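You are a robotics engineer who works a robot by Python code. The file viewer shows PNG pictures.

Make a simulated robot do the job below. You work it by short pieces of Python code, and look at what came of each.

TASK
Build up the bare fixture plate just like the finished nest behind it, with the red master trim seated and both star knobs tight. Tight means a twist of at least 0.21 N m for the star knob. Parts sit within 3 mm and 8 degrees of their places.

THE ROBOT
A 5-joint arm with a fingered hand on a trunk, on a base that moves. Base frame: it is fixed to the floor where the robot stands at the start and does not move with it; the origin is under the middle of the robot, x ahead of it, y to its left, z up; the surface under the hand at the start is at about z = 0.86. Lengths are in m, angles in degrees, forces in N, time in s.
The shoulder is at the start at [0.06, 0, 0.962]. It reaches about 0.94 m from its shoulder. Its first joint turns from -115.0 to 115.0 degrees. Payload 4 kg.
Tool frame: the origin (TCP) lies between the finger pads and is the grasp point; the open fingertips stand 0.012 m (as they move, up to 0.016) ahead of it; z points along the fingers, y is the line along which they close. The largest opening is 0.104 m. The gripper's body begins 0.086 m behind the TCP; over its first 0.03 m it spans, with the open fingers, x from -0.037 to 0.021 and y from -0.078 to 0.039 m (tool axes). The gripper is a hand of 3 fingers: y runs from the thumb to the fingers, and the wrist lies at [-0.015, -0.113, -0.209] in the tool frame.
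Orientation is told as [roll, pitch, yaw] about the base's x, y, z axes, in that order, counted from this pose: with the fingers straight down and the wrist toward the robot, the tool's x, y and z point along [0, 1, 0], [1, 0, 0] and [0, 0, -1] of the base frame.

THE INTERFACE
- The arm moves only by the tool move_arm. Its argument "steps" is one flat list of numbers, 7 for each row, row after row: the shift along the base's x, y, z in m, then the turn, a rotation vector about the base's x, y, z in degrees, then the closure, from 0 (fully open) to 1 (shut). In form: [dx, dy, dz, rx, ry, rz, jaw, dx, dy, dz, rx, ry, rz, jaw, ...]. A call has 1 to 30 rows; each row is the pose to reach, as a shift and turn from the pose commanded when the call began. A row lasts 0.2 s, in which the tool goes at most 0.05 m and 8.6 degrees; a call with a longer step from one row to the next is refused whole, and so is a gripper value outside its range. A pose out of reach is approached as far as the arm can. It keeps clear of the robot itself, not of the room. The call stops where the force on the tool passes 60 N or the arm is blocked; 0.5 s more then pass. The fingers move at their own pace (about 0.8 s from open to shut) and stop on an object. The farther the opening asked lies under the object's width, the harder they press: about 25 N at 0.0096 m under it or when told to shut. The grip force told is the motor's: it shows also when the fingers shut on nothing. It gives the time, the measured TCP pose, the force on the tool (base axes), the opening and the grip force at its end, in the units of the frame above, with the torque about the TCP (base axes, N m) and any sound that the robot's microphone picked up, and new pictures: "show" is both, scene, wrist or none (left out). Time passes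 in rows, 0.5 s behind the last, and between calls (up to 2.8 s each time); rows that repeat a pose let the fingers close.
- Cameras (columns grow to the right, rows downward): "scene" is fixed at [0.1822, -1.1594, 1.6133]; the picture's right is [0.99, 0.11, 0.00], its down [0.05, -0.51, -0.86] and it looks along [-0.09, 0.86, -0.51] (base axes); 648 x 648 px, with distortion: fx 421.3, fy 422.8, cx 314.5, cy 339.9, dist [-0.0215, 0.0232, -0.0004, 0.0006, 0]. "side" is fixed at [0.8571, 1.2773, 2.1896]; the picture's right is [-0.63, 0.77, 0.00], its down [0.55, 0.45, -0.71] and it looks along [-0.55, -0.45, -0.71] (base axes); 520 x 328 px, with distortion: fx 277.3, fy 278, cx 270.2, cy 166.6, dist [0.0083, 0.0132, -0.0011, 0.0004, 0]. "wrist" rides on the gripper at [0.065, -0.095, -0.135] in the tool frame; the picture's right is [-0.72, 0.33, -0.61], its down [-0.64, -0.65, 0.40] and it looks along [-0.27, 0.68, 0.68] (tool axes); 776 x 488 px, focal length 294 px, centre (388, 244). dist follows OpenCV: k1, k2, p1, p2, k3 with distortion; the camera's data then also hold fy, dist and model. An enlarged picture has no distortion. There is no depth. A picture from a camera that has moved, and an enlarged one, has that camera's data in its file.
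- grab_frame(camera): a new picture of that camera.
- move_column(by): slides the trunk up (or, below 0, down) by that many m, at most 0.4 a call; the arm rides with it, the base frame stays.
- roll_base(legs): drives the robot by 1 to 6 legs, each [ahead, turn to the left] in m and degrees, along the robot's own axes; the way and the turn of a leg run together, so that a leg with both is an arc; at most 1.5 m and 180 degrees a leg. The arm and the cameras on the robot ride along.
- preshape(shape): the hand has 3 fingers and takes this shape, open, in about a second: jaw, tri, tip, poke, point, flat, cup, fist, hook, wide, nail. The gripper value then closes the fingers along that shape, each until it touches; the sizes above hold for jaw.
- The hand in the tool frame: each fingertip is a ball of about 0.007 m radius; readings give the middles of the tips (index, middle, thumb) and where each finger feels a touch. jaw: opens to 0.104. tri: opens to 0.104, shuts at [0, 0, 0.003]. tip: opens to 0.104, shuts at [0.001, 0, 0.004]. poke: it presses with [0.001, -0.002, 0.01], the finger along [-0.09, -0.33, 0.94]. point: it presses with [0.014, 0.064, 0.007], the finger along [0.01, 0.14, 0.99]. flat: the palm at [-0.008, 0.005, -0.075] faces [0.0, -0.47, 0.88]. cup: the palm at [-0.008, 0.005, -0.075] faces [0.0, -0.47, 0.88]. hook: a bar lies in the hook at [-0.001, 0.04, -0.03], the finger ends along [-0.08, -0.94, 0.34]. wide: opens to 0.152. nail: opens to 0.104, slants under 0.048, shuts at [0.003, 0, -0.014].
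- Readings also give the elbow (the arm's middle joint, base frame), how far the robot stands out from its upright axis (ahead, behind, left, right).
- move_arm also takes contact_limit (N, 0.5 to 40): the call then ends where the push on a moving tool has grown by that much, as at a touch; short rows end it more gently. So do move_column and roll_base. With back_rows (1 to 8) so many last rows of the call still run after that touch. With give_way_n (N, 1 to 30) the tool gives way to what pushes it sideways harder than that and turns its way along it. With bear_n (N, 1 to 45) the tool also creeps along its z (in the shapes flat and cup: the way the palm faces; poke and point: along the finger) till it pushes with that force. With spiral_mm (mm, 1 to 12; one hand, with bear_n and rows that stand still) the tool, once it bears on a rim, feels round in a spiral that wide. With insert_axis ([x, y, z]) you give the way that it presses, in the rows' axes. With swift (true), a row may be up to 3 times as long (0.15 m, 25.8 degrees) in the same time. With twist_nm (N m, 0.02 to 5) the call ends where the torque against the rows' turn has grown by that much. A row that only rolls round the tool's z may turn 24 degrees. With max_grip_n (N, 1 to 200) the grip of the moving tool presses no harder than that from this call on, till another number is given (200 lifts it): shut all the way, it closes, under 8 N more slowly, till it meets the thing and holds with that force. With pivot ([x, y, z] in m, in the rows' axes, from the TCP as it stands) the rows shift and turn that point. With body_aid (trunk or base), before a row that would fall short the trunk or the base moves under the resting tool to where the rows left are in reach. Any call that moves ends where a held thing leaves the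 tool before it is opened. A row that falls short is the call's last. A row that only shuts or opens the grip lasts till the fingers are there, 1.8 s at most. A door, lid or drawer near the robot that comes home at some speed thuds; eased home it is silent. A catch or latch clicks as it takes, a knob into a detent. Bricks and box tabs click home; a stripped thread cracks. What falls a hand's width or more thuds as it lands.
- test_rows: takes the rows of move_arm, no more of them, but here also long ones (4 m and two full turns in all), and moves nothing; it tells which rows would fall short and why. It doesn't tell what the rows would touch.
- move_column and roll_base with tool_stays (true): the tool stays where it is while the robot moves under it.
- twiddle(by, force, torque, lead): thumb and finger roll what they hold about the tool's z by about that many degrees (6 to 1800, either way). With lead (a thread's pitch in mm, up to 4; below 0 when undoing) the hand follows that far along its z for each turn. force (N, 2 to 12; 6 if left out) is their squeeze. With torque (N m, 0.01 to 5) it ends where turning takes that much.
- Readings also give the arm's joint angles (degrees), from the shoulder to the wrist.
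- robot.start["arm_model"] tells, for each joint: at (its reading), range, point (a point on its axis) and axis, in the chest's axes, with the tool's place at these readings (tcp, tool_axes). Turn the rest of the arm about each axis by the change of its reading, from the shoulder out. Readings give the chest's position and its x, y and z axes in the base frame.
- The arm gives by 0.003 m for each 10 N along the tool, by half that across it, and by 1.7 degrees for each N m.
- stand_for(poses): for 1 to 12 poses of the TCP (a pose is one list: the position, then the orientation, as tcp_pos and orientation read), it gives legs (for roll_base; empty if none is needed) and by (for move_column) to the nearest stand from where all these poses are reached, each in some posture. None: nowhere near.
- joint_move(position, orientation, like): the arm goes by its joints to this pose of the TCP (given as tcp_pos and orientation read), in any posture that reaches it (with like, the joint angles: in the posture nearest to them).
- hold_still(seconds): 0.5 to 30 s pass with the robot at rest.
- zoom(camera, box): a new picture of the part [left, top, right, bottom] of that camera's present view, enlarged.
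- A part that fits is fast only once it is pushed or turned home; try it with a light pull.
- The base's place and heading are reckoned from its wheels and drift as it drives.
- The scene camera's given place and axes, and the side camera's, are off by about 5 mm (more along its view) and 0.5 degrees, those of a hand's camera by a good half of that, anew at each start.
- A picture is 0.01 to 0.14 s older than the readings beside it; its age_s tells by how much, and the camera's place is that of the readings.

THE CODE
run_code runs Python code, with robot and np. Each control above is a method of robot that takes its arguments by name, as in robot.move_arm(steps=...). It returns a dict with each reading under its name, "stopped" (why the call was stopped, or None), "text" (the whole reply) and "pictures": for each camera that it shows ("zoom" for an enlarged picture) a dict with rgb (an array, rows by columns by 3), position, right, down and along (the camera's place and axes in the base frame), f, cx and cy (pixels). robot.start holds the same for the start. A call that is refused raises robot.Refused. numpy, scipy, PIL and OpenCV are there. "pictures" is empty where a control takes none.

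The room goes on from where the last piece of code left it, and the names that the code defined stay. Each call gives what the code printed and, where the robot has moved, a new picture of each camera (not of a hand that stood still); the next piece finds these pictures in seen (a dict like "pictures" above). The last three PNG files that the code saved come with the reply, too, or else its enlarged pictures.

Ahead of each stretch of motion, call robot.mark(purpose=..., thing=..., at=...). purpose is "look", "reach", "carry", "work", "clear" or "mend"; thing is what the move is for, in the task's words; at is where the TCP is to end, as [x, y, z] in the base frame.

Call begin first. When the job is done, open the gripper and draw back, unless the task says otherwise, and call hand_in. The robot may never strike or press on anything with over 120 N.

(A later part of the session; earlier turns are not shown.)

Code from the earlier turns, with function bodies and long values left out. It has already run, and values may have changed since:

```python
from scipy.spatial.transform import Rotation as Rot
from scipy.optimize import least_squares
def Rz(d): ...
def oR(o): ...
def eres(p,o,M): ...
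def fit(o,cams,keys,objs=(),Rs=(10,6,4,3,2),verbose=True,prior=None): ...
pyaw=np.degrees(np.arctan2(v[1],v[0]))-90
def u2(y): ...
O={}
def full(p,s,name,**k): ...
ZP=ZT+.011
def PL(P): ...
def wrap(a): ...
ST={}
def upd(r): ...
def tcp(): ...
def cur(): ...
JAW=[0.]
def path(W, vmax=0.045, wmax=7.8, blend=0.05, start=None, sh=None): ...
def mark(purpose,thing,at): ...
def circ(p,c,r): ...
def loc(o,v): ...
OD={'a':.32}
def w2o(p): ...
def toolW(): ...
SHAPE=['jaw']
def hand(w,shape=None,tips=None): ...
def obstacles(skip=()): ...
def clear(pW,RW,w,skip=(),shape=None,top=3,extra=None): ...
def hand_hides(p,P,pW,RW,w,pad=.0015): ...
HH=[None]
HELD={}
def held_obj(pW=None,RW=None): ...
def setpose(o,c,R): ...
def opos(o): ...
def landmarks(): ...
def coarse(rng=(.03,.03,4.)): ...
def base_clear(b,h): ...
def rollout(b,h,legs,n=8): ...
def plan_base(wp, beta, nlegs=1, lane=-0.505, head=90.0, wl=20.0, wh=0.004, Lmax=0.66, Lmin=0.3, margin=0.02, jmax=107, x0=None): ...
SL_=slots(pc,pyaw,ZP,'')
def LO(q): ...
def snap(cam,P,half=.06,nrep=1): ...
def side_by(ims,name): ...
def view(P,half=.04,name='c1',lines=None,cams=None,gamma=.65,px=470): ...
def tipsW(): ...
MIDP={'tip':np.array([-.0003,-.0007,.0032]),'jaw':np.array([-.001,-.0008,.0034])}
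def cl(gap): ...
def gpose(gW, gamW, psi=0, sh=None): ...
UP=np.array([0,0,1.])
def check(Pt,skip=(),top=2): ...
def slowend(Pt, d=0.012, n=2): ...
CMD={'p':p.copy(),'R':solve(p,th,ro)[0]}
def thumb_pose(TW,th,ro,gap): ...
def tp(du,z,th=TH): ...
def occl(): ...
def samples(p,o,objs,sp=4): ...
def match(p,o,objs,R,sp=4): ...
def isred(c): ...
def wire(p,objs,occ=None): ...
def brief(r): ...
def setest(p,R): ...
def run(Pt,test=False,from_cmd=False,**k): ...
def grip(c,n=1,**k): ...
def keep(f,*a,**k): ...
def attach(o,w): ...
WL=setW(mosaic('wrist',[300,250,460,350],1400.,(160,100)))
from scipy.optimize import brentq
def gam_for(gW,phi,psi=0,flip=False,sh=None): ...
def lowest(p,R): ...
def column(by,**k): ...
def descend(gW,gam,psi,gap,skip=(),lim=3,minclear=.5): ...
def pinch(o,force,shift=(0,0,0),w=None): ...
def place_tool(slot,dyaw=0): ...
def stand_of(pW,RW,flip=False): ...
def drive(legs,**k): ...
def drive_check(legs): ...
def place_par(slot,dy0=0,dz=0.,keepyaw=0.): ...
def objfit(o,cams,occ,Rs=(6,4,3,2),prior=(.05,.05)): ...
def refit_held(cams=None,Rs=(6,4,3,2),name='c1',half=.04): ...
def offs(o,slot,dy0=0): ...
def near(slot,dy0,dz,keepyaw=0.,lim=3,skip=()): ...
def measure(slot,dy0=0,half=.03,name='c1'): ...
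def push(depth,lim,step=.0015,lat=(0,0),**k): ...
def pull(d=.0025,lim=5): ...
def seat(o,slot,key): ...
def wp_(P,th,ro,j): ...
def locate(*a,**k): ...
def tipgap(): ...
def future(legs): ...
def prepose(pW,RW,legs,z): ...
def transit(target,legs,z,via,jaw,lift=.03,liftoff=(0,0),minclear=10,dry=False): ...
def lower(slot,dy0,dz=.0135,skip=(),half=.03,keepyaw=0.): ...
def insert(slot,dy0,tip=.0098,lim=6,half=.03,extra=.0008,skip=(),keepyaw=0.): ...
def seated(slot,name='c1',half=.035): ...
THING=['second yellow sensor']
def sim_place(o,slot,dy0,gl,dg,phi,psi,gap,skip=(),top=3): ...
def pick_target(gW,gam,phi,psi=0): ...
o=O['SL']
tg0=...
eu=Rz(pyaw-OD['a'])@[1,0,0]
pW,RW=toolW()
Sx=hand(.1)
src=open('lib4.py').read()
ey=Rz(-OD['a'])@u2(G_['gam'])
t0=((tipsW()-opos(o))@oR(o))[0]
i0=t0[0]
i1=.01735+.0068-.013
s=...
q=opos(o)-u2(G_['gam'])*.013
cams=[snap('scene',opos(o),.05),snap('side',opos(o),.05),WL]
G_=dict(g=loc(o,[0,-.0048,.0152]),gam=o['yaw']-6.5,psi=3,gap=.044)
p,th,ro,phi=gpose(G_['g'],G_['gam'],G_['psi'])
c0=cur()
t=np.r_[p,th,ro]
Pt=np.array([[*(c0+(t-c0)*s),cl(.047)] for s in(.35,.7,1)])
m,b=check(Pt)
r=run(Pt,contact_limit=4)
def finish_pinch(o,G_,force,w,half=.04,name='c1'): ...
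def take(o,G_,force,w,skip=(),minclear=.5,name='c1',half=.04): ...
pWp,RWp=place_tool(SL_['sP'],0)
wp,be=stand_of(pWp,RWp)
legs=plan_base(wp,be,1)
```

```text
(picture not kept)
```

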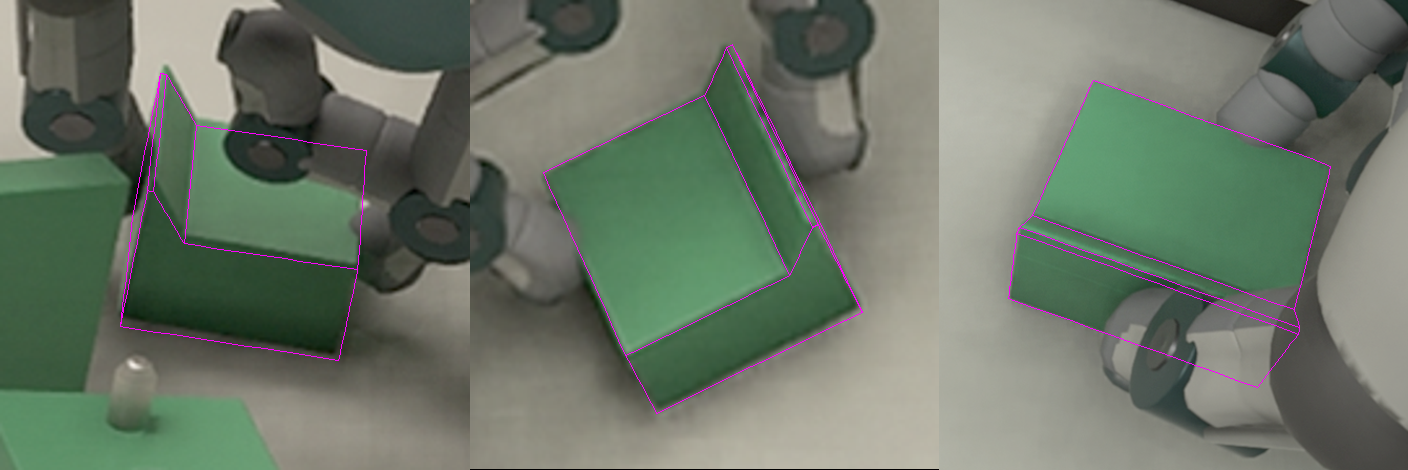

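```python
def lower(slot,dy0,dz=.0145,skip=(),half=.04,keepyaw=0.,back=(0,0),maxyaw=3,name='c1'):
    p,th,ro,d=place_par(slot,dy0,dz,keepyaw); c0=cur(); print('yaw left',round(d,2)); h=c0[2]-p[2]; bk=Rz(pyaw-OD['a'])@[*back,0]; assert abs(d)<maxyaw
    Pt=path([wp_(p+UP*min(h*.65,.06)+bk,th,ro,JAW[0]),wp_(p+UP*.012+bk,th,ro,JAW[0])],vmax=.028,blend=.02); Pt=np.r_[Pt,[wp_(p+UP*z+bk*s,th,ro,JAW[0]) for z,s in((.007,.65),(.003,.25),(0,0))]]
    m,b=check(Pt,skip); assert not b and m>1; r=run(Pt); return measure(slot,dy0,half,name)
mark('carry',THING[0],w2o(pWp))
transit((pWp-u2(pyaw)*.01,RWp),legs,.122,[([.11,.03,.125],.3)],1,lift=.06,liftoff=(-.012,0))
refit_held(name=None); d=lower(SL_['sP'],0,back=(-.007,0))
```

```text
prepose [-0.0147 -0.0474  0.122 ] 139.9 41.6 res -0.39
clear: table/3 nplate/8 nplate/30 G7/47 G7/58 studN/58 studN/38 studN/29 studN/32
t 97.4 tcp [0.4333, 0.1661, 0.9837] [25.7, 4.2, -21.5] F [0.5, -0.1, -0.5] T [0.0, -0.01, -0.03] w 0.031 g 15.2 j [63.5, 43.8, 116.7, -20.8, 41.8] stop None
    touch: [[-0.0015, 0.0169, 0.0038], -, [0.0004, -0.0175, 0.0031]]
    err [-0.9  1.2  1. ] [ 0.2 -0.2  0.1]
drive: hand (44.7, 'studP') base [71, 82, 94, 105, 116, 126]
t 98.9 tcp [0.4533, 0.2871, 0.9827] [25.5, 4.3, -19.6] F [0.7, -0.3, -0.5] T [-0.05, 0.0, 0.0] w 0.031 g 15.6 j [63.5, 43.8, 116.6, -20.6, 41.8] stop None
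    touch: [[-0.001, 0.017, 0.0037], -, [0.0007, -0.0173, 0.0027]]
    base by wheels [-0.504 -0.268] 90.6
coarse [-0.8 11.1] -0.41 score 0.64
cam shift [-0.1  -2.88  2.15  0.13  0.09  0.63] n 400 med 0.45 inl 0.94
tool corr [ 0.4 -1.6  2. ] [0.13 0.09 0.63] dz 2.0 base [-0.5035 -0.264 ] 90.82
SL n [58, 86, 172] med [0.76, 0.68, 0.23]
in-hand change [-0.1 -0.2  0.5] [ 2.5 -0.1  1.4]
yaw left 1.06
clear: studP/38 studP/22 studP/16 studP/14 studP/12 studP/10 studP/9
t 100.6 tcp [0.4622, 0.2789, 0.9045] [25.2, 1.4, -18.5] F [-0.1, 0.7, -0.7] T [0.0, 0.03, -0.01] w 0.031 g 14.8 j [64.4, 57.2, 110.8, -30.6, 39.0] stop None
    touch: [[-0.0007, 0.0175, 0.0039], -, [0.0013, -0.0182, 0.003]]
    err [-1.3  1.9  0.8] [-0.1  0.1  0.4]
cam shift [-0.58 -1.96 -0.52  0.07 -0.09  0.06] n 499 med 0.46 inl 0.88
tool corr [ 0.1 -1.7 -0.4] [ 0.07 -0.09  0.06] dz 1.6 base [-0.5021 -0.2654] 90.83
SL n [76, 89, 174] med [0.6, 0.51, 0.27]
in-hand change [ 0.  -0.2 -0.5] [-0.2 -0.6  0.3]
off slot mm [-0.5 -1.3 14.7] yaw 1.0 lean u,v [-0.   0.7]
at 101 s; pictures: scene, wrist, side, c0.png, c1.png
```

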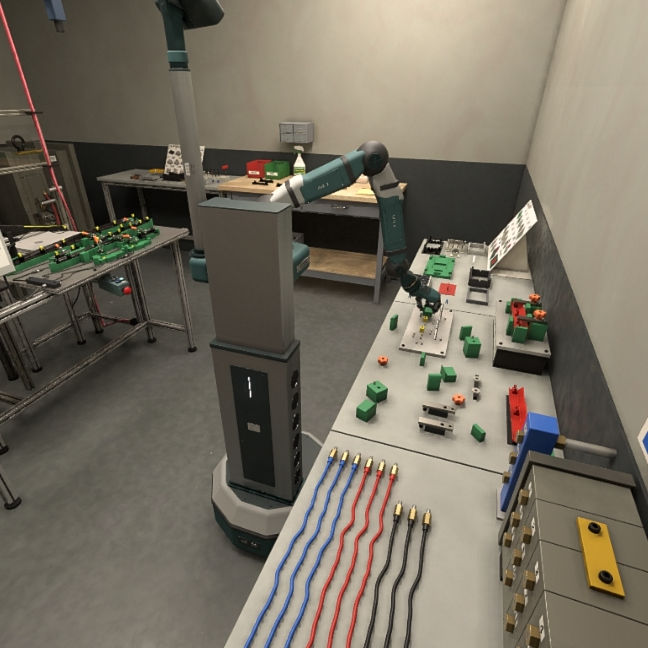

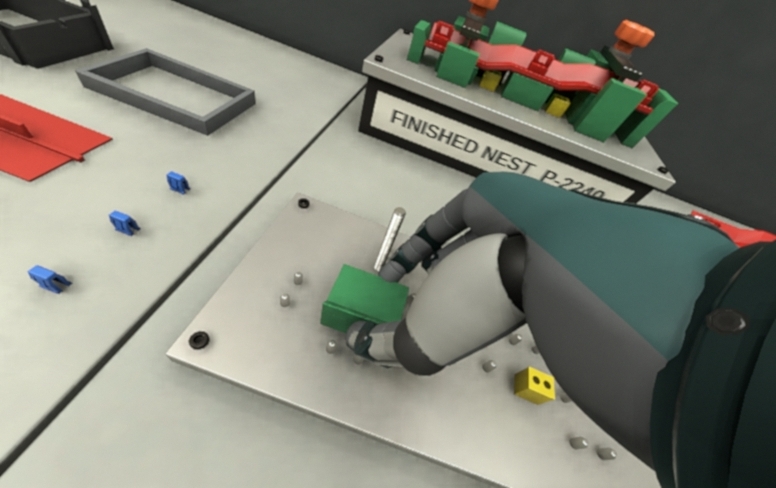

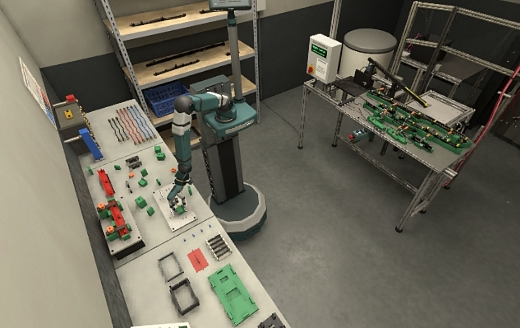

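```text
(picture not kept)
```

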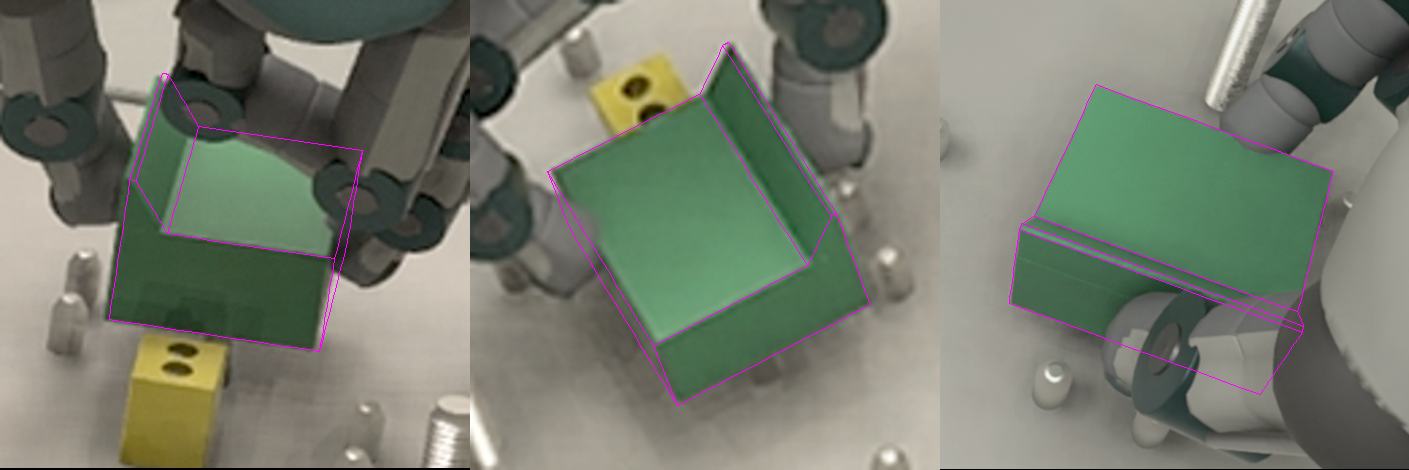

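```python
def objfit(o,cams,occ,Rs=(6,4,3,2),prior=(.05,.05)):
    iw=[i for i,c in enumerate(cams) if c is WL]; tot=np.zeros(3)
    for R in Rs:
        Ms=[(p,match(p,o,occ,R)) for p in cams]; Ms=[(p,M) for p,M in Ms if M is not None]
        c0=loc(o,[0,0,o['h']/2]); R0_=oR(o)
        def mk(x):
            o2=dict(o); Rn=Rot.from_rotvec(np.radians(x[3:6])).as_matrix()@R0_; setpose(o2,c0+x[:3]*1e-3-Rn@[0,0,o['h']/2],Rn); return o2
        def f(x):
            o2=mk(x); return np.concatenate([eres(dict(p,position=p['position']+x[6:]*1e-3) if p is WL else p,o2,M) for p,M in Ms]+[x[:3]*prior[0],x[3:6]*prior[1],np.tile((tot+x[6:])*.4,200)])
        r=least_squares(f,np.zeros(9),loss='cauchy',f_scale=max(R/4,.5)); o.update(mk(r.x)); d=r.x[6:]*1e-3; tot+=r.x[6:]
        WL['position']=WL['position']+d; OD['t']=OD['t']+d; HH[0]=(HH[0][0]+d,*HH[0][1:])
    print(o['n'],'n',[len(M[0]) for p,M in Ms],'med',[round(float(np.median(abs(eres(p,o,M)))),2) for p,M in Ms],'hand shift',(tot@Rz(pyaw)).round(1))
measure(SL_['sP'],0,.04,name=None)
r=insert(SL_['sP'],0,.0102,lim=7,half=.04,keepyaw=.3)
def pull_check():
    F=max(ST['wrist_force'][2],0); return pull(F/2200+.0018,F+3.5)
if 'snap' in r['text']: pull_check()
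seated(SL_['sP']);
```

```text
cam shift [-0.26 -0.13 -0.14  0.06 -0.1  -0.  ] n 512 med 0.47 inl 0.88
tool corr [-0.  0. -0.] [ 0.06 -0.1  -0.  ] dz 1.5 base [-0.5021 -0.2653] 90.83
SL n [82, 93, 174] med [0.53, 0.17, 0.22] hand shift [-0.6 -0.1 -0. ]
in-hand change [-0.  0. -0.] [-0.1 -0.2  0.1]
off slot mm [-1.1 -1.4 14.7] yaw 0.8 lean u,v [-0.1  0.9]
clear: studP/9 studP/9
yaw left -0.1
t 101.4 tcp [0.4662, 0.2793, 0.9007] [26.1, 1.7, -19.6] F [-0.2, 0.3, 0.4] T [-0.01, 0.01, 0.02] w 0.031 g 15.3 j [64.4, 58.0, 110.3, -31.0, 40.4] stop None
    touch: [[-0.0004, 0.0169, 0.0044], -, [0.0011, -0.0182, 0.0029]]
    err [1.8 1.6 1.3] [ 0.1  0.2 -0. ]
cam shift [-0.15 -1.13  1.22  0.19  0.05 -0.08] n 532 med 0.48 inl 0.91
tool corr [-0.1 -0.8  1.1] [ 0.19  0.05 -0.08] dz 2.5 base [-0.5035 -0.2657] 90.75
SL n [76, 88, 174] med [0.25, 0.19, 0.34] hand shift [-0.2  0.1 -0.1]
in-hand change [-0.2  0.3  0.5] [ 0.  -0.3  0. ]
off slot mm [ 0.5 -0.2 11. ] yaw -0.2 lean u,v [0.2 0.3]
t 103.3 tcp [0.4649, 0.2799, 0.8903] [26.2, 1.7, -19.6] F [-0.7, -0.5, 4.9] T [0.03, 0.07, 0.0] w 0.0305 g 14.9 j [64.4, 59.7, 109.3, -31.7, 40.5] stop None
    touch: [[-0.0017, 0.0176, 0.0037], -, [-0.0001, -0.0188, 0.0029]]
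    err [0.3 1.2 2.3] [ 0.2  0.1 -0.1]
at 103 s; pictures: scene, wrist, side, c0.png, c1.png
```

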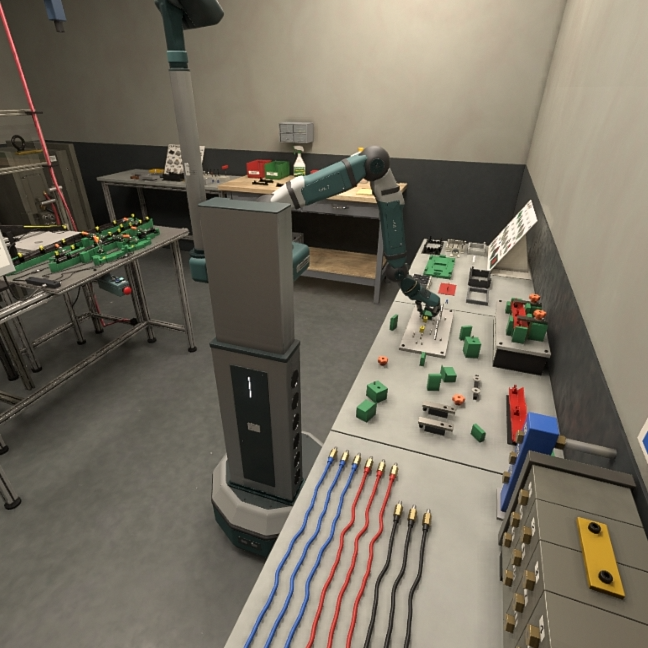

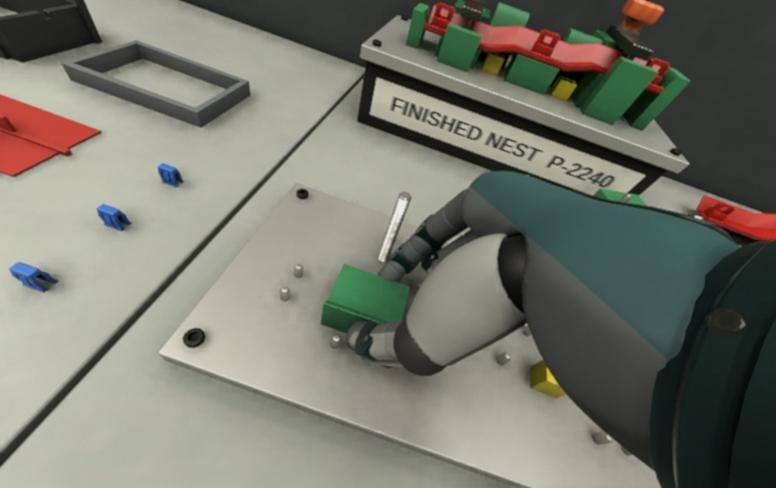

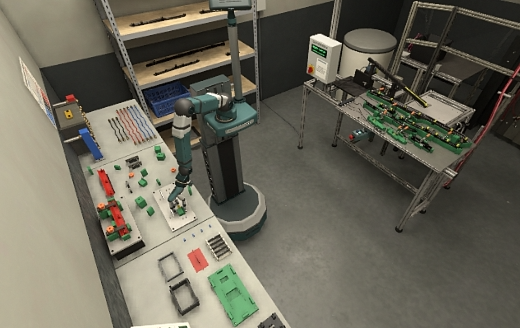

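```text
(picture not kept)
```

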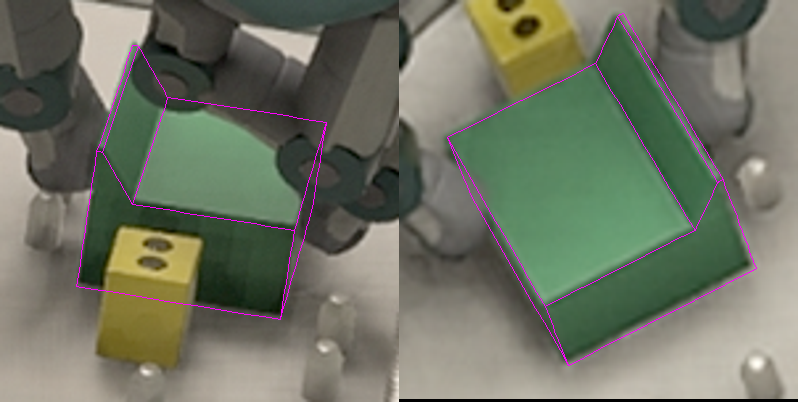

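```python
def press(d,lim,step=.001):
    n=max(int(round(d/step)),1); r=upd(robot.move_arm(steps=[v for i in range(1,n+1) for v in(0,0,-d*i/n,0,0,0,JAW[0])],contact_limit=lim)); brief(r); CMD.clear(); return r
r=press(.004,9); d=measure(SL_['sP'],0,.035)
```

```text
t 104.5 tcp [0.464, 0.2801, 0.8902] [26.3, 1.4, -19.6] F [1.2, -1.9, 13.9] T [0.01, 0.07, 0.01] w 0.0307 g 14.9 j [64.4, 60.0, 109.2, -32.1, 40.5] stop None
    touch: [[-0.0012, 0.018, 0.0041], -, [-0.0008, -0.0188, 0.0034]]
cam shift [ 0.45 -1.84 -1.37  0.17  0.03 -0.  ] n 541 med 0.48 inl 0.88
tool corr [ 0.7 -1.3 -1.5] [ 0.17  0.03 -0.  ] dz 1.0 base [-0.5047 -0.2679] 90.75
SL n [58, 89, 180] med [0.44, 0.31, 0.26] hand shift [-0.2  0.1 -0. ]
in-hand change [ 0.3  0.2 -1. ] [ 0.6 -0.1 -0.1]
off slot mm [ 0.2 -0.2  1. ] yaw 0.2 lean u,v [0.4 0.2]
at 104 s; pictures: scene, wrist, side, c0.png, c1.png
```

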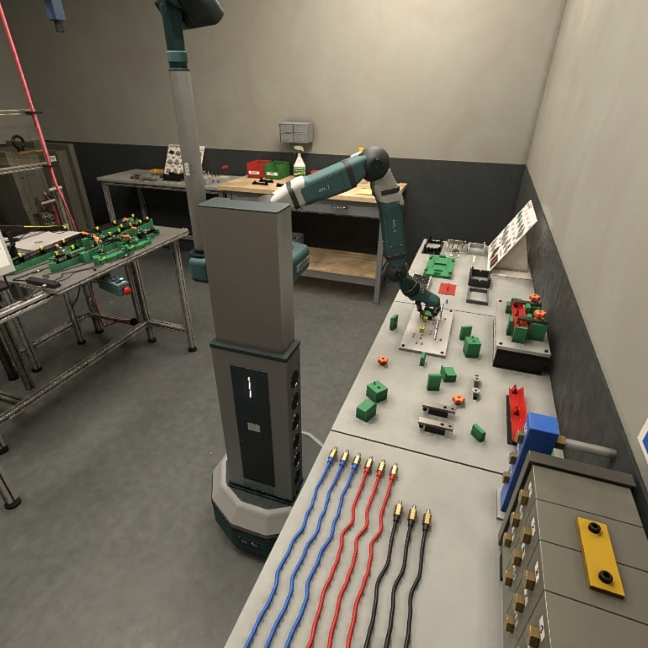

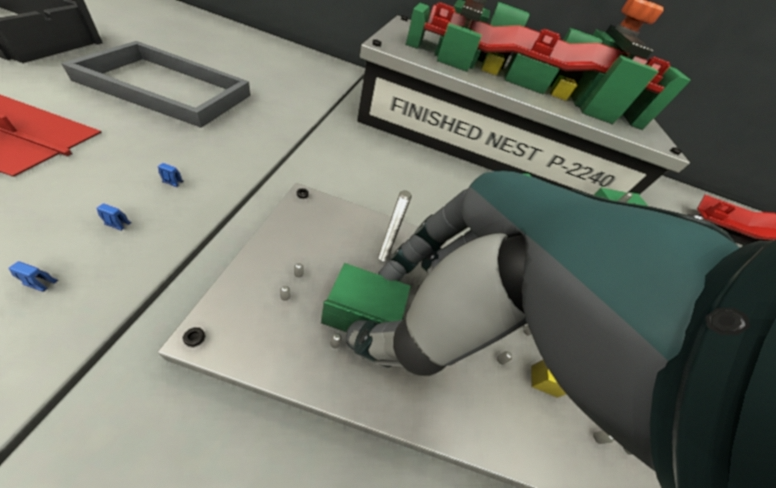

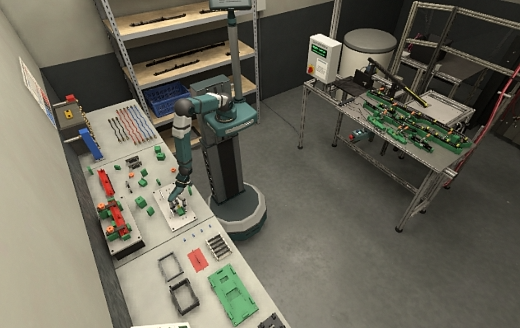

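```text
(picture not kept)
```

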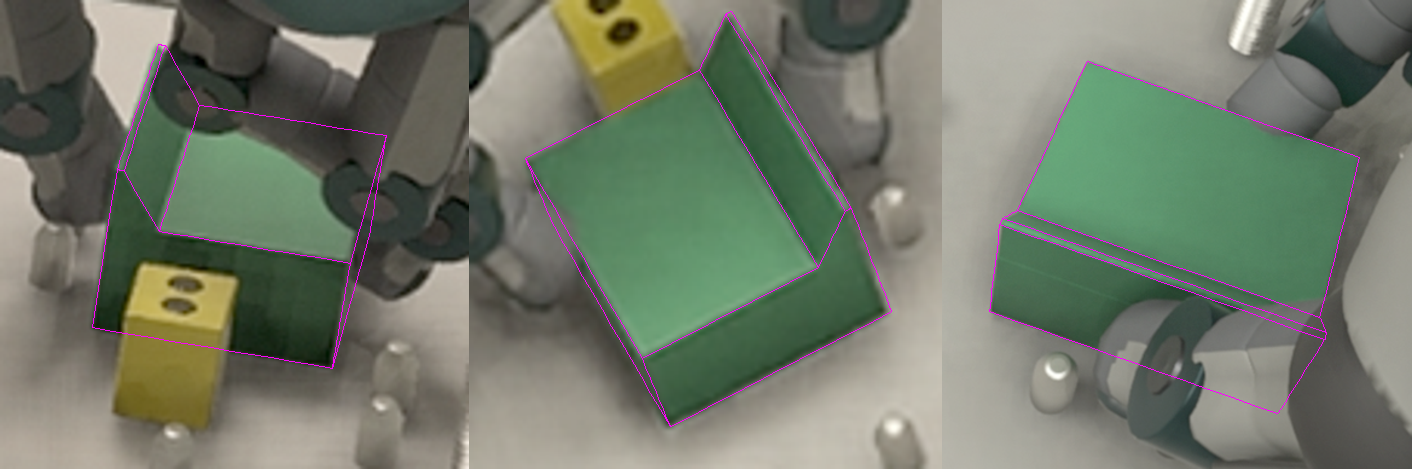

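```python
r=upd(robot.move_arm(steps=[v for z in(.002,.004,.006,.007,.008,.008) for v in(0,0,z,0,0,0,1)],contact_limit=18)); brief(r); CMD.clear()
d=measure(SL_['sP'],0,.035)
```

```text
t 105.9 tcp [0.4648, 0.2786, 0.8912] [26.1, 1.6, -19.7] F [1.2, 2.3, 0.0] T [-0.01, 0.0, 0.01] w 0.0304 g 15.1 j [64.4, 59.5, 109.6, -31.9, 40.5] stop None
    touch: [[-0.0014, 0.0184, 0.0038], -, [-0.0003, -0.0175, 0.0029]]
cam shift [-0.47  0.53  0.55  0.22 -0.13  0.05] n 535 med 0.43 inl 0.89
tool corr [-0.4  1.1  0.6] [ 0.22 -0.13  0.05] dz 1.6 base [-0.5036 -0.2663] 90.82
SL n [64, 85, 171] med [0.33, 0.21, 0.29] hand shift [-0.6  0.1 -0.1]
in-hand change [-0.3 -0.1  0.8] [ 0.   0.9 -0.5]
off slot mm [ 0.1 -0.1  1.7] yaw 0.6 lean u,v [ 0.4 -0.5]
at 106 s; pictures: scene, wrist, side, c0.png, c1.png
```

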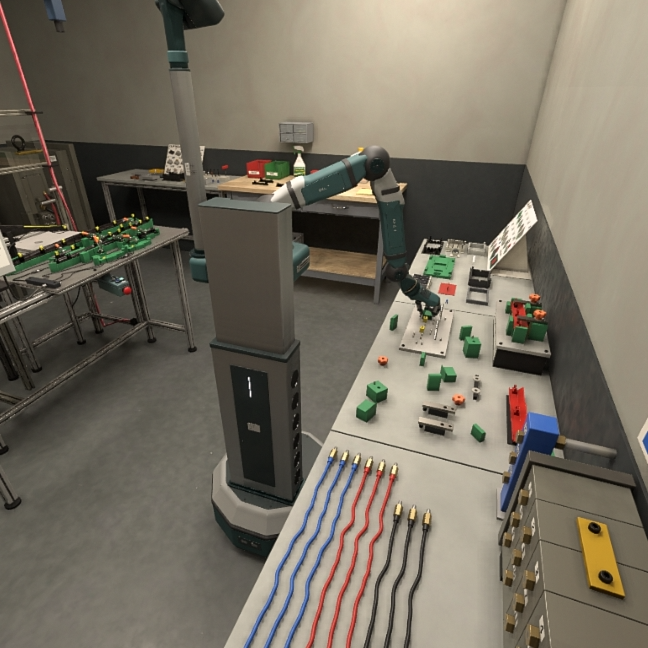

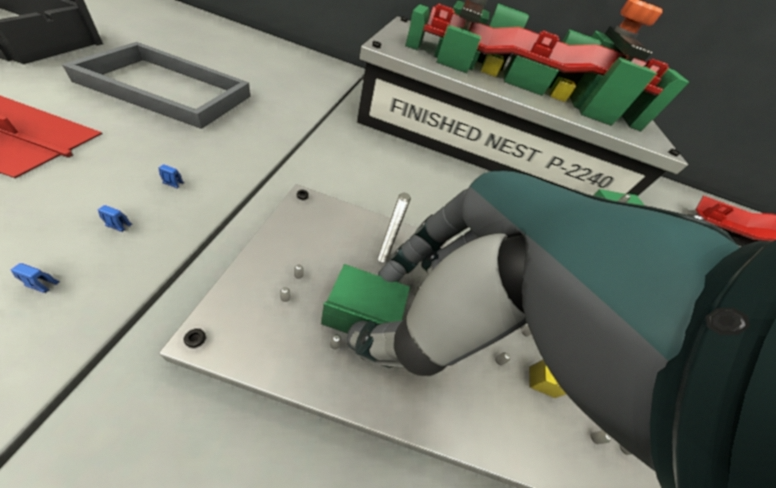

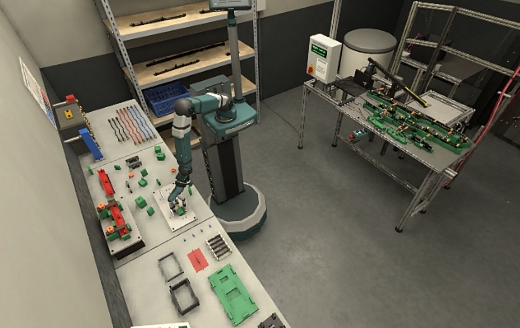

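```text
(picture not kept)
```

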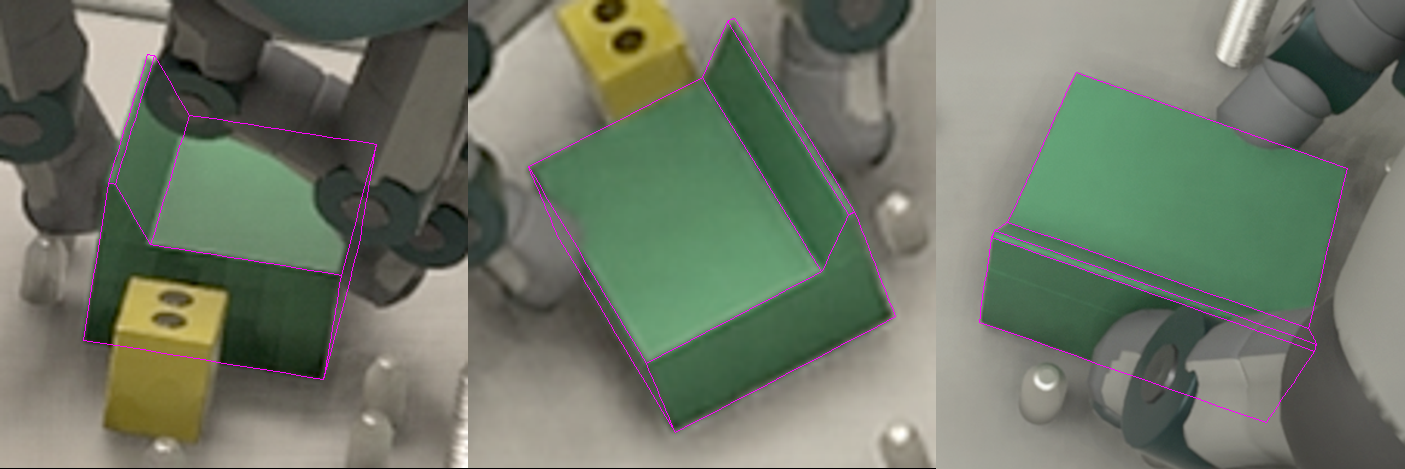

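```python
r=upd(robot.move_arm(steps=[v for z in np.arange(.002,.0161,.002) for v in(0,0,-z,0,0,0,1)],contact_limit=26,max_grip_n=25)); brief(r); CMD.clear()
d=measure(SL_['sP'],0,.035)
s=SL_['sP']; z=robot.zoom(camera='wrist',box=[300,280,430,362])['pictures']['zoom']; z.update({k:WL[k] for k in('position','right','down','along')}); full(z,1,'c2',lines=wire(z,[s]),gamma=.6,tick=0)
```

```text
t 108.3 tcp [0.4666, 0.2796, 0.889] [26.5, 1.3, -19.6] F [-1.9, -0.8, 5.3] T [0.04, 0.01, 0.0] w 0.0281 g 25.2 j [64.4, 60.2, 109.1, -32.5, 40.5] stop stopped in row 8: the force on the tool changed by as much as was asked; the commanded pose now lies on the row's line, as far along as the tool got
    touch: [[-0.0002, 0.017, 0.0029], -, [0.0002, -0.0191, 0.003]]
    stopped in row 8: the force on the tool changed by as much as was asked; the commanded pose now lies on the row's line, as far along as the tool got
cam shift [-0.7  -0.93 -0.57  0.06 -0.09 -0.07] n 539 med 0.43 inl 0.89
tool corr [-0.3 -1.  -0.5] [ 0.06 -0.09 -0.07] dz 1.0 base [-0.5053 -0.2689] 90.74
SL n [56, 88, 176] med [0.39, 0.22, 0.26] hand shift [-0.6  0.1 -0. ]
in-hand change [ 0.8 -0.4 -2.1] [-0.4 -0.7  1.7]
off slot mm [0.5 0.4 1.2] yaw -1.1 lean u,v [ 0.5 -0.2]
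at 108 s; pictures: scene, wrist, side, c0.png, c1.png, c2.png
```

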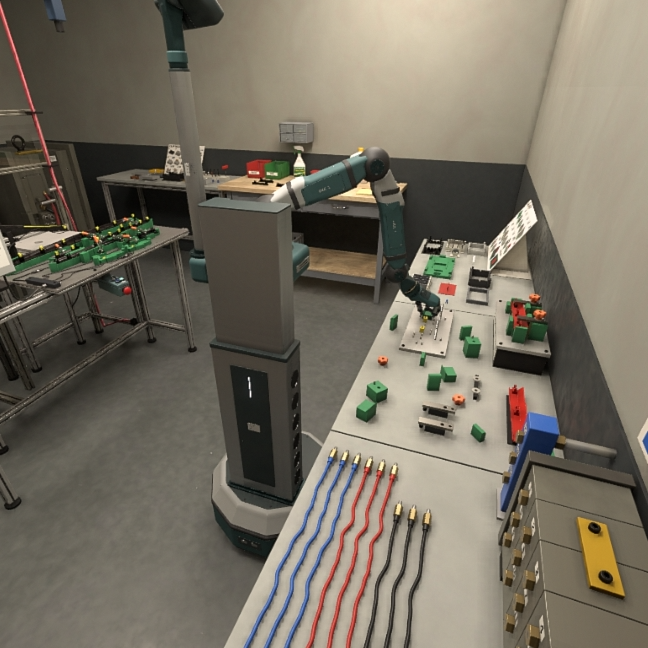

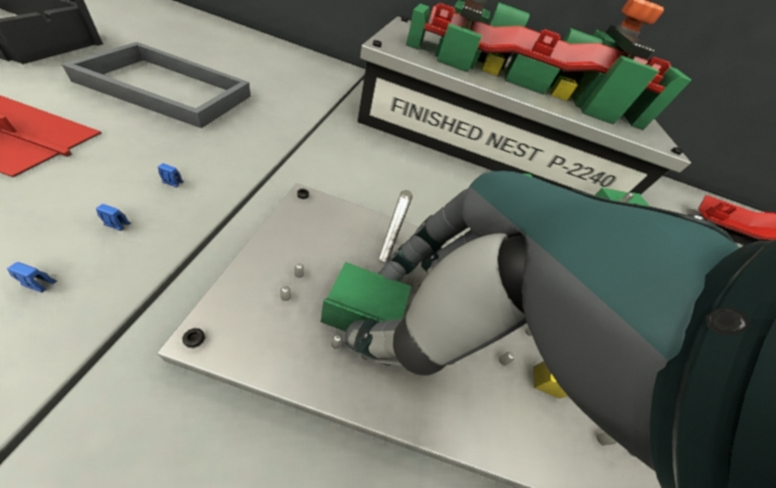

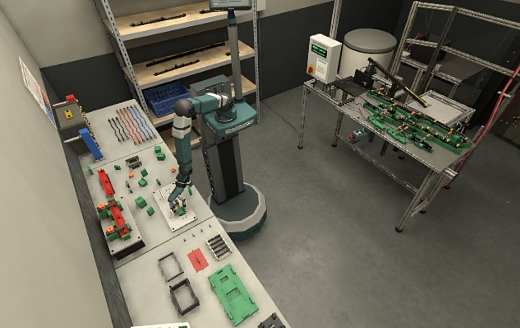

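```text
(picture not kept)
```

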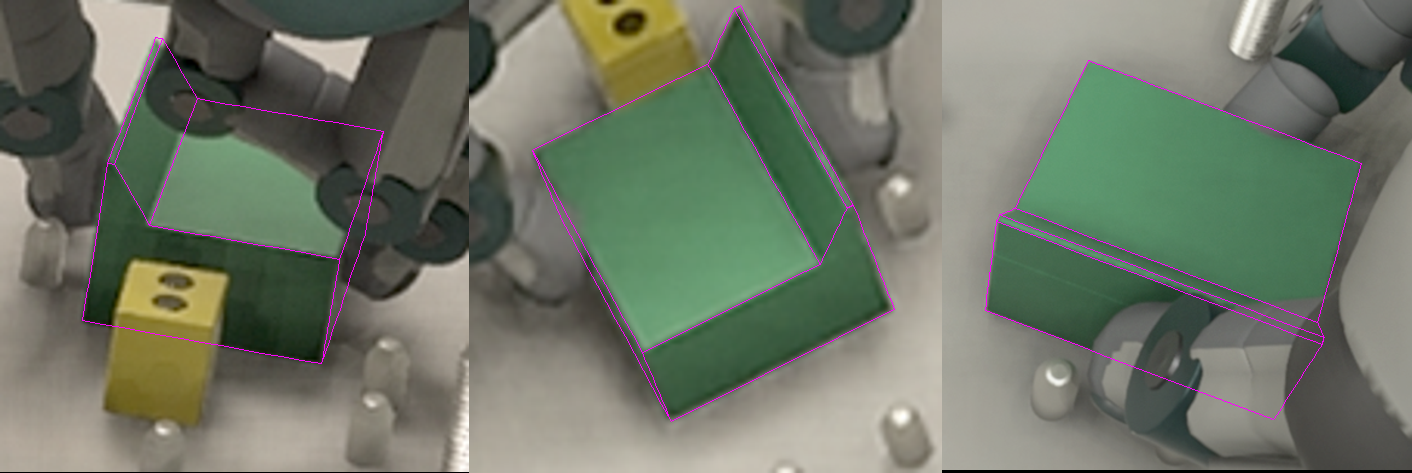

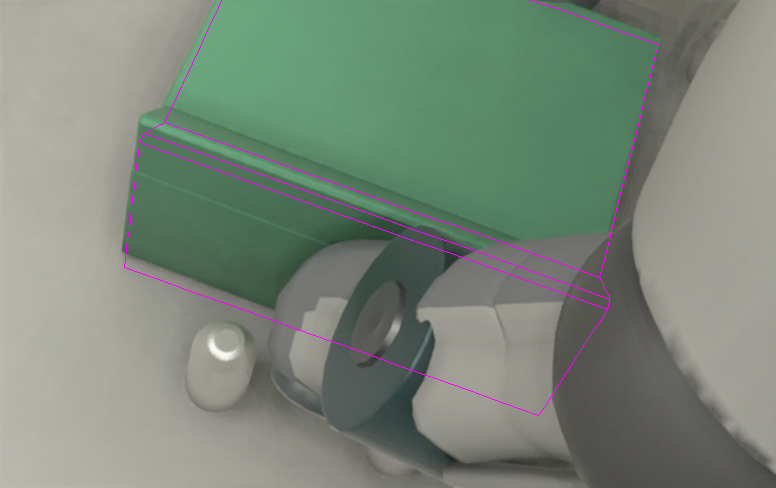

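```python
r=upd(robot.move_arm(steps=[v for z in(.002,.004,.005,.005) for v in(0,0,z,0,0,0,1)],contact_limit=10)); brief(r); CMD.clear()
d=measure(SL_['sP'],0,.035,name=None)
```

```text
t 109.3 tcp [0.4648, 0.2784, 0.8916] [26.4, 1.4, -19.7] F [0.5, -0.6, 0.1] T [-0.01, 0.02, -0.04] w 0.0277 g 25.1 j [64.4, 59.6, 109.6, -32.4, 40.5] stop None
    touch: [[-0.0002, 0.0177, 0.0036], -, [0.001, -0.017, 0.0036]]
cam shift [ 0.92  0.31  0.06  0.08 -0.11  0.13] n 539 med 0.49 inl 0.90
tool corr [1.  1.  0.2] [ 0.08 -0.11  0.13] dz 1.1 base [-0.5039 -0.2673] 90.86
SL n [61, 89, 177] med [0.31, 0.23, 0.31] hand shift [-0.3  0.1 -0. ]
in-hand change [-0.2  0.4  0.4] [ 0.4 -0.3  0.2]
off slot mm [ 0.1 -0.   3.5] yaw -1.0 lean u,v [1.1 0.2]
at 109 s; pictures: scene, wrist, side, c0.png
```

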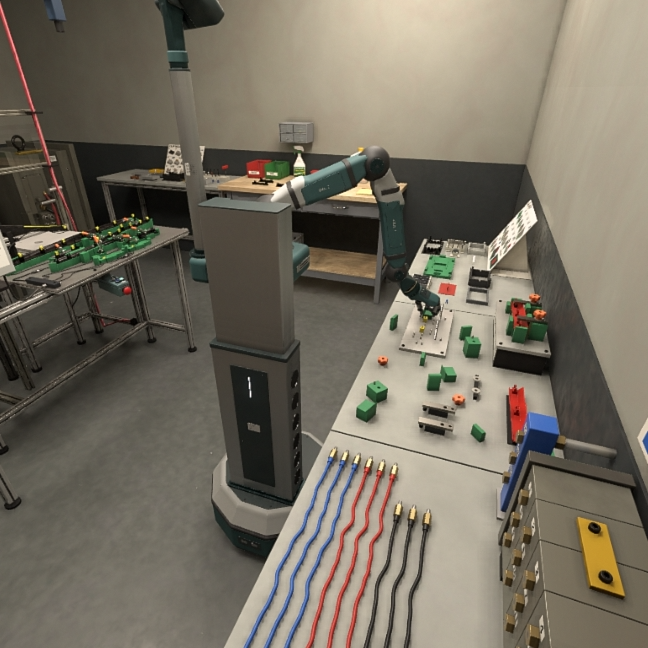

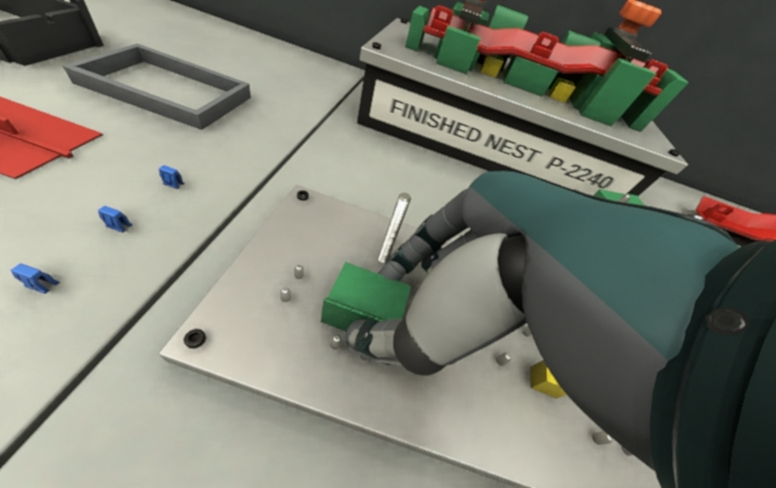

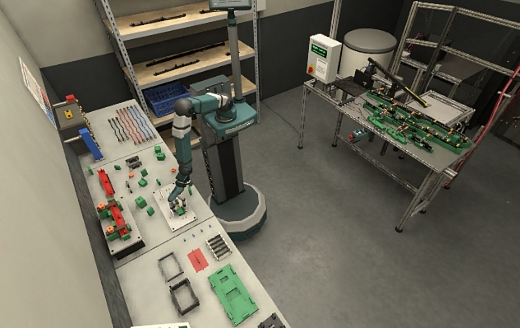

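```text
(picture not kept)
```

```python
for k,s in SL_.items(): s['z']=ZP+(.00065 if k[0]=='y' else .001)
for n,k in(('Y1','yN'),('Y2','yP')): O[n]['z']=SL_[k]['z']
mark('work',THING[0],tcp()[0]-UP*.003); r=press(.004,5)
def release(o,key,gap,pin=None):
    mark('clear',THING[0],tcp()[0]+UP*.05); F=ST['wrist_force'][2]; dz=max(F,0)/2500
    r=upd(robot.move_arm(steps=[0,0,dz,0,0,0,cl(gap)]*2)); JAW[0]=cl(gap); brief(r); CMD.clear(); seat(o,SL_[key],pin or key)
def recheck(o,key,name=None):
    cams=[snap('scene',opos(o)+UP*o['h']/2,.04),snap('side',opos(o)+UP*o['h']/2,.04),WL]; o2=dict(o); objfit(o2,cams,[x for x in occl() if x is not o],Rs=(4,3,2)); offs(o2,SL_[key])
    if name: view(loc(o,[0,0,o['h']/2]),.04,name,lambda c:wire(c,[SL_[key]]),cams=cams,px=400)
    o.update(x=o2['x'],y=o2['y'],yaw=o2['yaw'])
release(O['SL'],'sP',.040); locate(False,Rs=(10,5,3,2)); recheck(O['SL'],'sP')
def pick_stand(gW,gam,beta,psi=0,flip=False):
    f=lambda phi:wrap(stand_of(*pick_target(gW,gam,phi,psi),flip)[1]-beta); phi=brentq(f,-60,60); tg=pick_target(gW,gam,phi,psi); print('lean',round(phi,1)); return tg
def hover(G_,h,back=(0,0),minclear=6):
    p,th,ro,phi=gpose(G_['g'],G_['gam'],G_['psi']); bk=Rz(pyaw-OD['a'])@[*back,0]; c0=cur(); j=cl(G_['gap']); print('lean',round(phi,1))
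    Pt=slowend(path([wp_(p+UP*(h+(c0[2]-p[2]-h)*.5)+bk,th,ro,j),wp_(p+UP*h+bk,th,ro,j)],vmax=.03,blend=.02)); m,b=check(Pt); assert m>minclear and not b
    r=run(Pt); locate(False,Rs=(10,5,3,2))
o=O['SM']; THING[0]='middle support block'
G_=dict(g=loc(o,[0,0,.0195]),gam=o['yaw'],psi=0,gap=.052); tg=pick_stand(G_['g'],G_['gam'],6); legs=plan_base(*stand_of(*tg),1); print(clear(*tg,.052,top=4))
mark('reach',THING[0],w2o(tg[0]))
transit(tg,legs,.125,[([-.01,-.03,.135],.4)],cl(.052),lift=.065,liftoff=(-.003,0))
hover(G_,.028); take(o,G_,15,.035)
pWp,RWp=place_tool(SL_['sM'],0); wp,be=stand_of(pWp,RWp); print(wp,be,clear(pWp,RWp,.043,skip=('SM',),top=4)); legs=plan_base(wp,be,1)
```

```text
t 110.5 tcp [0.4639, 0.2797, 0.888] [26.4, 1.3, -19.5] F [-1.0, -1.0, 2.6] T [-0.02, -0.02, 0.04] w 0.0277 g 24.8 j [64.3, 60.1, 109.3, -32.6, 40.5] stop None
    touch: [[0.0, 0.0184, 0.003], -, [0.0004, -0.0185, 0.0025]]
t 111.3 tcp [0.4639, 0.2798, 0.8879] [26.4, 1.4, -19.5] F [0.6, -0.8, 0.5] T [0.0, 0.0, 0.01] w 0.0388 g 0.0 j [64.3, 60.0, 109.3, -32.5, 40.5] stop None
cam shift [ 0.22 -1.49  0.59  0.08 -0.21 -0.1 ] n 676 med 0.58 inl 0.82
tool corr [ 1.1 -1.2  0.9] [ 0.08 -0.21 -0.1 ] dz 2.0 base [-0.5038 -0.2676] 90.77
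SL n [59, 98, 192] med [0.16, 0.83, 0.21] hand shift [ 0.3  0.3 -0.1]
off slot mm [0.1 0.4 0.3] yaw -1.1 lean u,v [ 0.  -0.4]
lean -12.0
legs [[-0.1322, -1.14]] end [-0.503 -0.399] 89.6 wrist r 0.483 clear 0.044 cost 0.13
[(8.1, 'SM', 0), (11.7, 'table', 0), (32.2, 'wrail', 2), (42.1, 'G3', 40)]
prepose [ 0.0908 -0.1303  0.125 ] 141.4 -19.5 res -0.0
clear: SL/2 studP/8 studP/25 studP/61 studN/64 studN/45 studN/34 studN/38 studN/57 CH/62
t 113.8 tcp [0.516, 0.0573, 0.9861] [-12.1, 0.0, 8.0] F [-1.4, -0.7, 0.7] T [0.01, 0.0, 0.02] w 0.0501 g 0.0 j [83.5, 46.8, 103.1, -8.4, -19.7] stop None
    err [0.7 2.3 2.1] [-0.1 -0.   0.1]
drive: hand (64.7, 'CH') base [113, 99, 85, 72, 58, 44]
t 115.5 tcp [0.4812, -0.0851, 0.9861] [-12.2, 0.0, 6.5] F [0.3, 1.4, -0.2] T [0.0, 0.01, 0.01] w 0.0501 g 0.0 j [83.5, 46.8, 103.2, -8.7, -19.6] stop None
    base by wheels [-0.503 -0.395] 89.3
coarse [-3.7 -6.8] 0.44 score 0.88
cam shift [ 1.49 -0.89 -2.34  0.25  0.12  0.12] n 1120 med 0.45 inl 0.91
tool corr [ 1.4  0.2 -2.9] [0.25 0.12 0.12] dz -1.1 base [-0.5036 -0.4032] 89.82
lean -11.8
clear: SM/66 SM/38 SM/21 SM/16 SM/13
t 116.8 tcp [0.4814, -0.0861, 0.9119] [-11.9, 0.1, 6.2] F [0.4, -0.5, -0.5] T [-0.01, -0.04, 0.01] w 0.0502 g 0.0 j [83.7, 57.1, 99.0, -14.6, -19.3] stop None
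    err [-0.7 -3.8 -0.5] [-0.1  0.1 -0.1]
cam shift [ 0.8   2.5   2.01  0.25 -0.17 -0.07] n 1081 med 0.50 inl 0.89
tool corr [0.3 3.1 2. ] [ 0.25 -0.17 -0.07] dz 0.9 base [-0.5033 -0.3999] 89.76
clear: SM/10 SM/8 SM/8 SM/8
t 118.4 tcp [0.4825, -0.0856, 0.8824] [-11.9, 0.0, 6.3] F [-0.3, -0.8, -0.2] T [0.02, -0.01, -0.02] w 0.0502 g 0.0 j [83.6, 61.5, 96.4, -16.4, -19.2] stop None
    err [ 0.5  0.  -0.1] [ 0.1  0.  -0. ]
cam shift [ 0.36  0.02  0.49  0.33 -0.08 -0.08] n 985 med 0.55 inl 0.79
tool corr [0.3 0.7 0.2] [ 0.33 -0.08 -0.08] dz 1.1 base [-0.5034 -0.399 ] 89.69
pinch off target [-0.4 -0.6  0.2]
t 120.4 tcp [0.4823, -0.0848, 0.8836] [-11.9, 0.0, 6.2] F [-0.2, -0.2, 0.9] T [-0.02, -0.03, -0.02] w 0.0293 g 15.4 j [83.6, 61.5, 96.6, -16.6, -19.3] stop None
    mean force: [-0.34, 0.16, -0.08]
    touch: [[0.0016, 0.0167, 0.0035], -, [0.0004, -0.0184, 0.003]]
    err [0.3 1.4 1.3] [ 0.1  0.  -0. ]
    tips [[0.0008, 0.0216, 0.0043], [-0.0078, -0.0038, -0.0547], [-0.0001, -0.023, 0.0035]]
cam shift [-0.92 -0.93 -0.34  0.29 -0.17  0.07] n 843 med 0.54 inl 0.80
tool corr [-0.4 -0.3 -0.4] [ 0.29 -0.17  0.07] dz 0.6 base [-0.5037 -0.4001] 89.76
SM n [172, 72, 205] med [0.26, 0.25, 0.31] hand shift [ 0.1  0.1 -0.1]
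in-hand change [ 0.3  0.4 -0.8] [ 0.6 -0.  -1.1]
tips in part [[ 21.9   0.4  18.2]
 [-22.7   0.5  18.6]]
[-0.1308  0.0315  0.2406] -16.163288692182334 [(12.7, 'plate', 40), (22.1, 'pin_sM1', 0), (22.5, 'pin_sM0', 0), (22.9, 'pin_bP0', 0)]
legs [[0.4798, 0.53]] end [-0.504  0.08 ] 90.3 wrist r 0.389 clear 0.026 cost 0.48
at 120 s; pictures: scene, wrist, side, c0.png, c1.png
```

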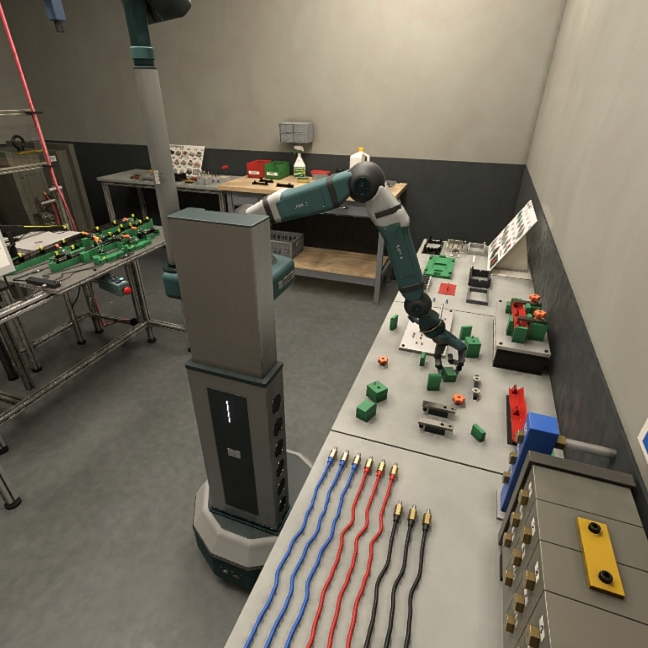

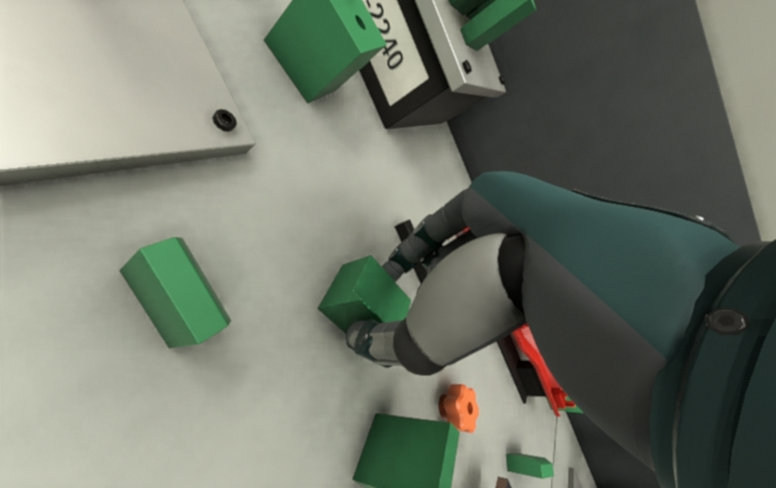

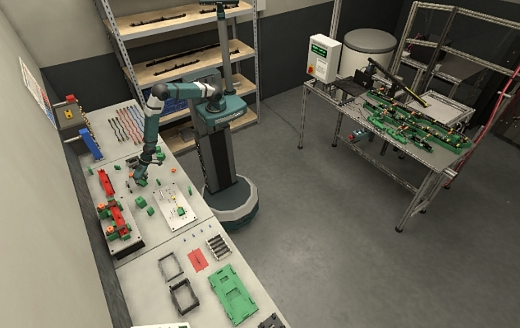

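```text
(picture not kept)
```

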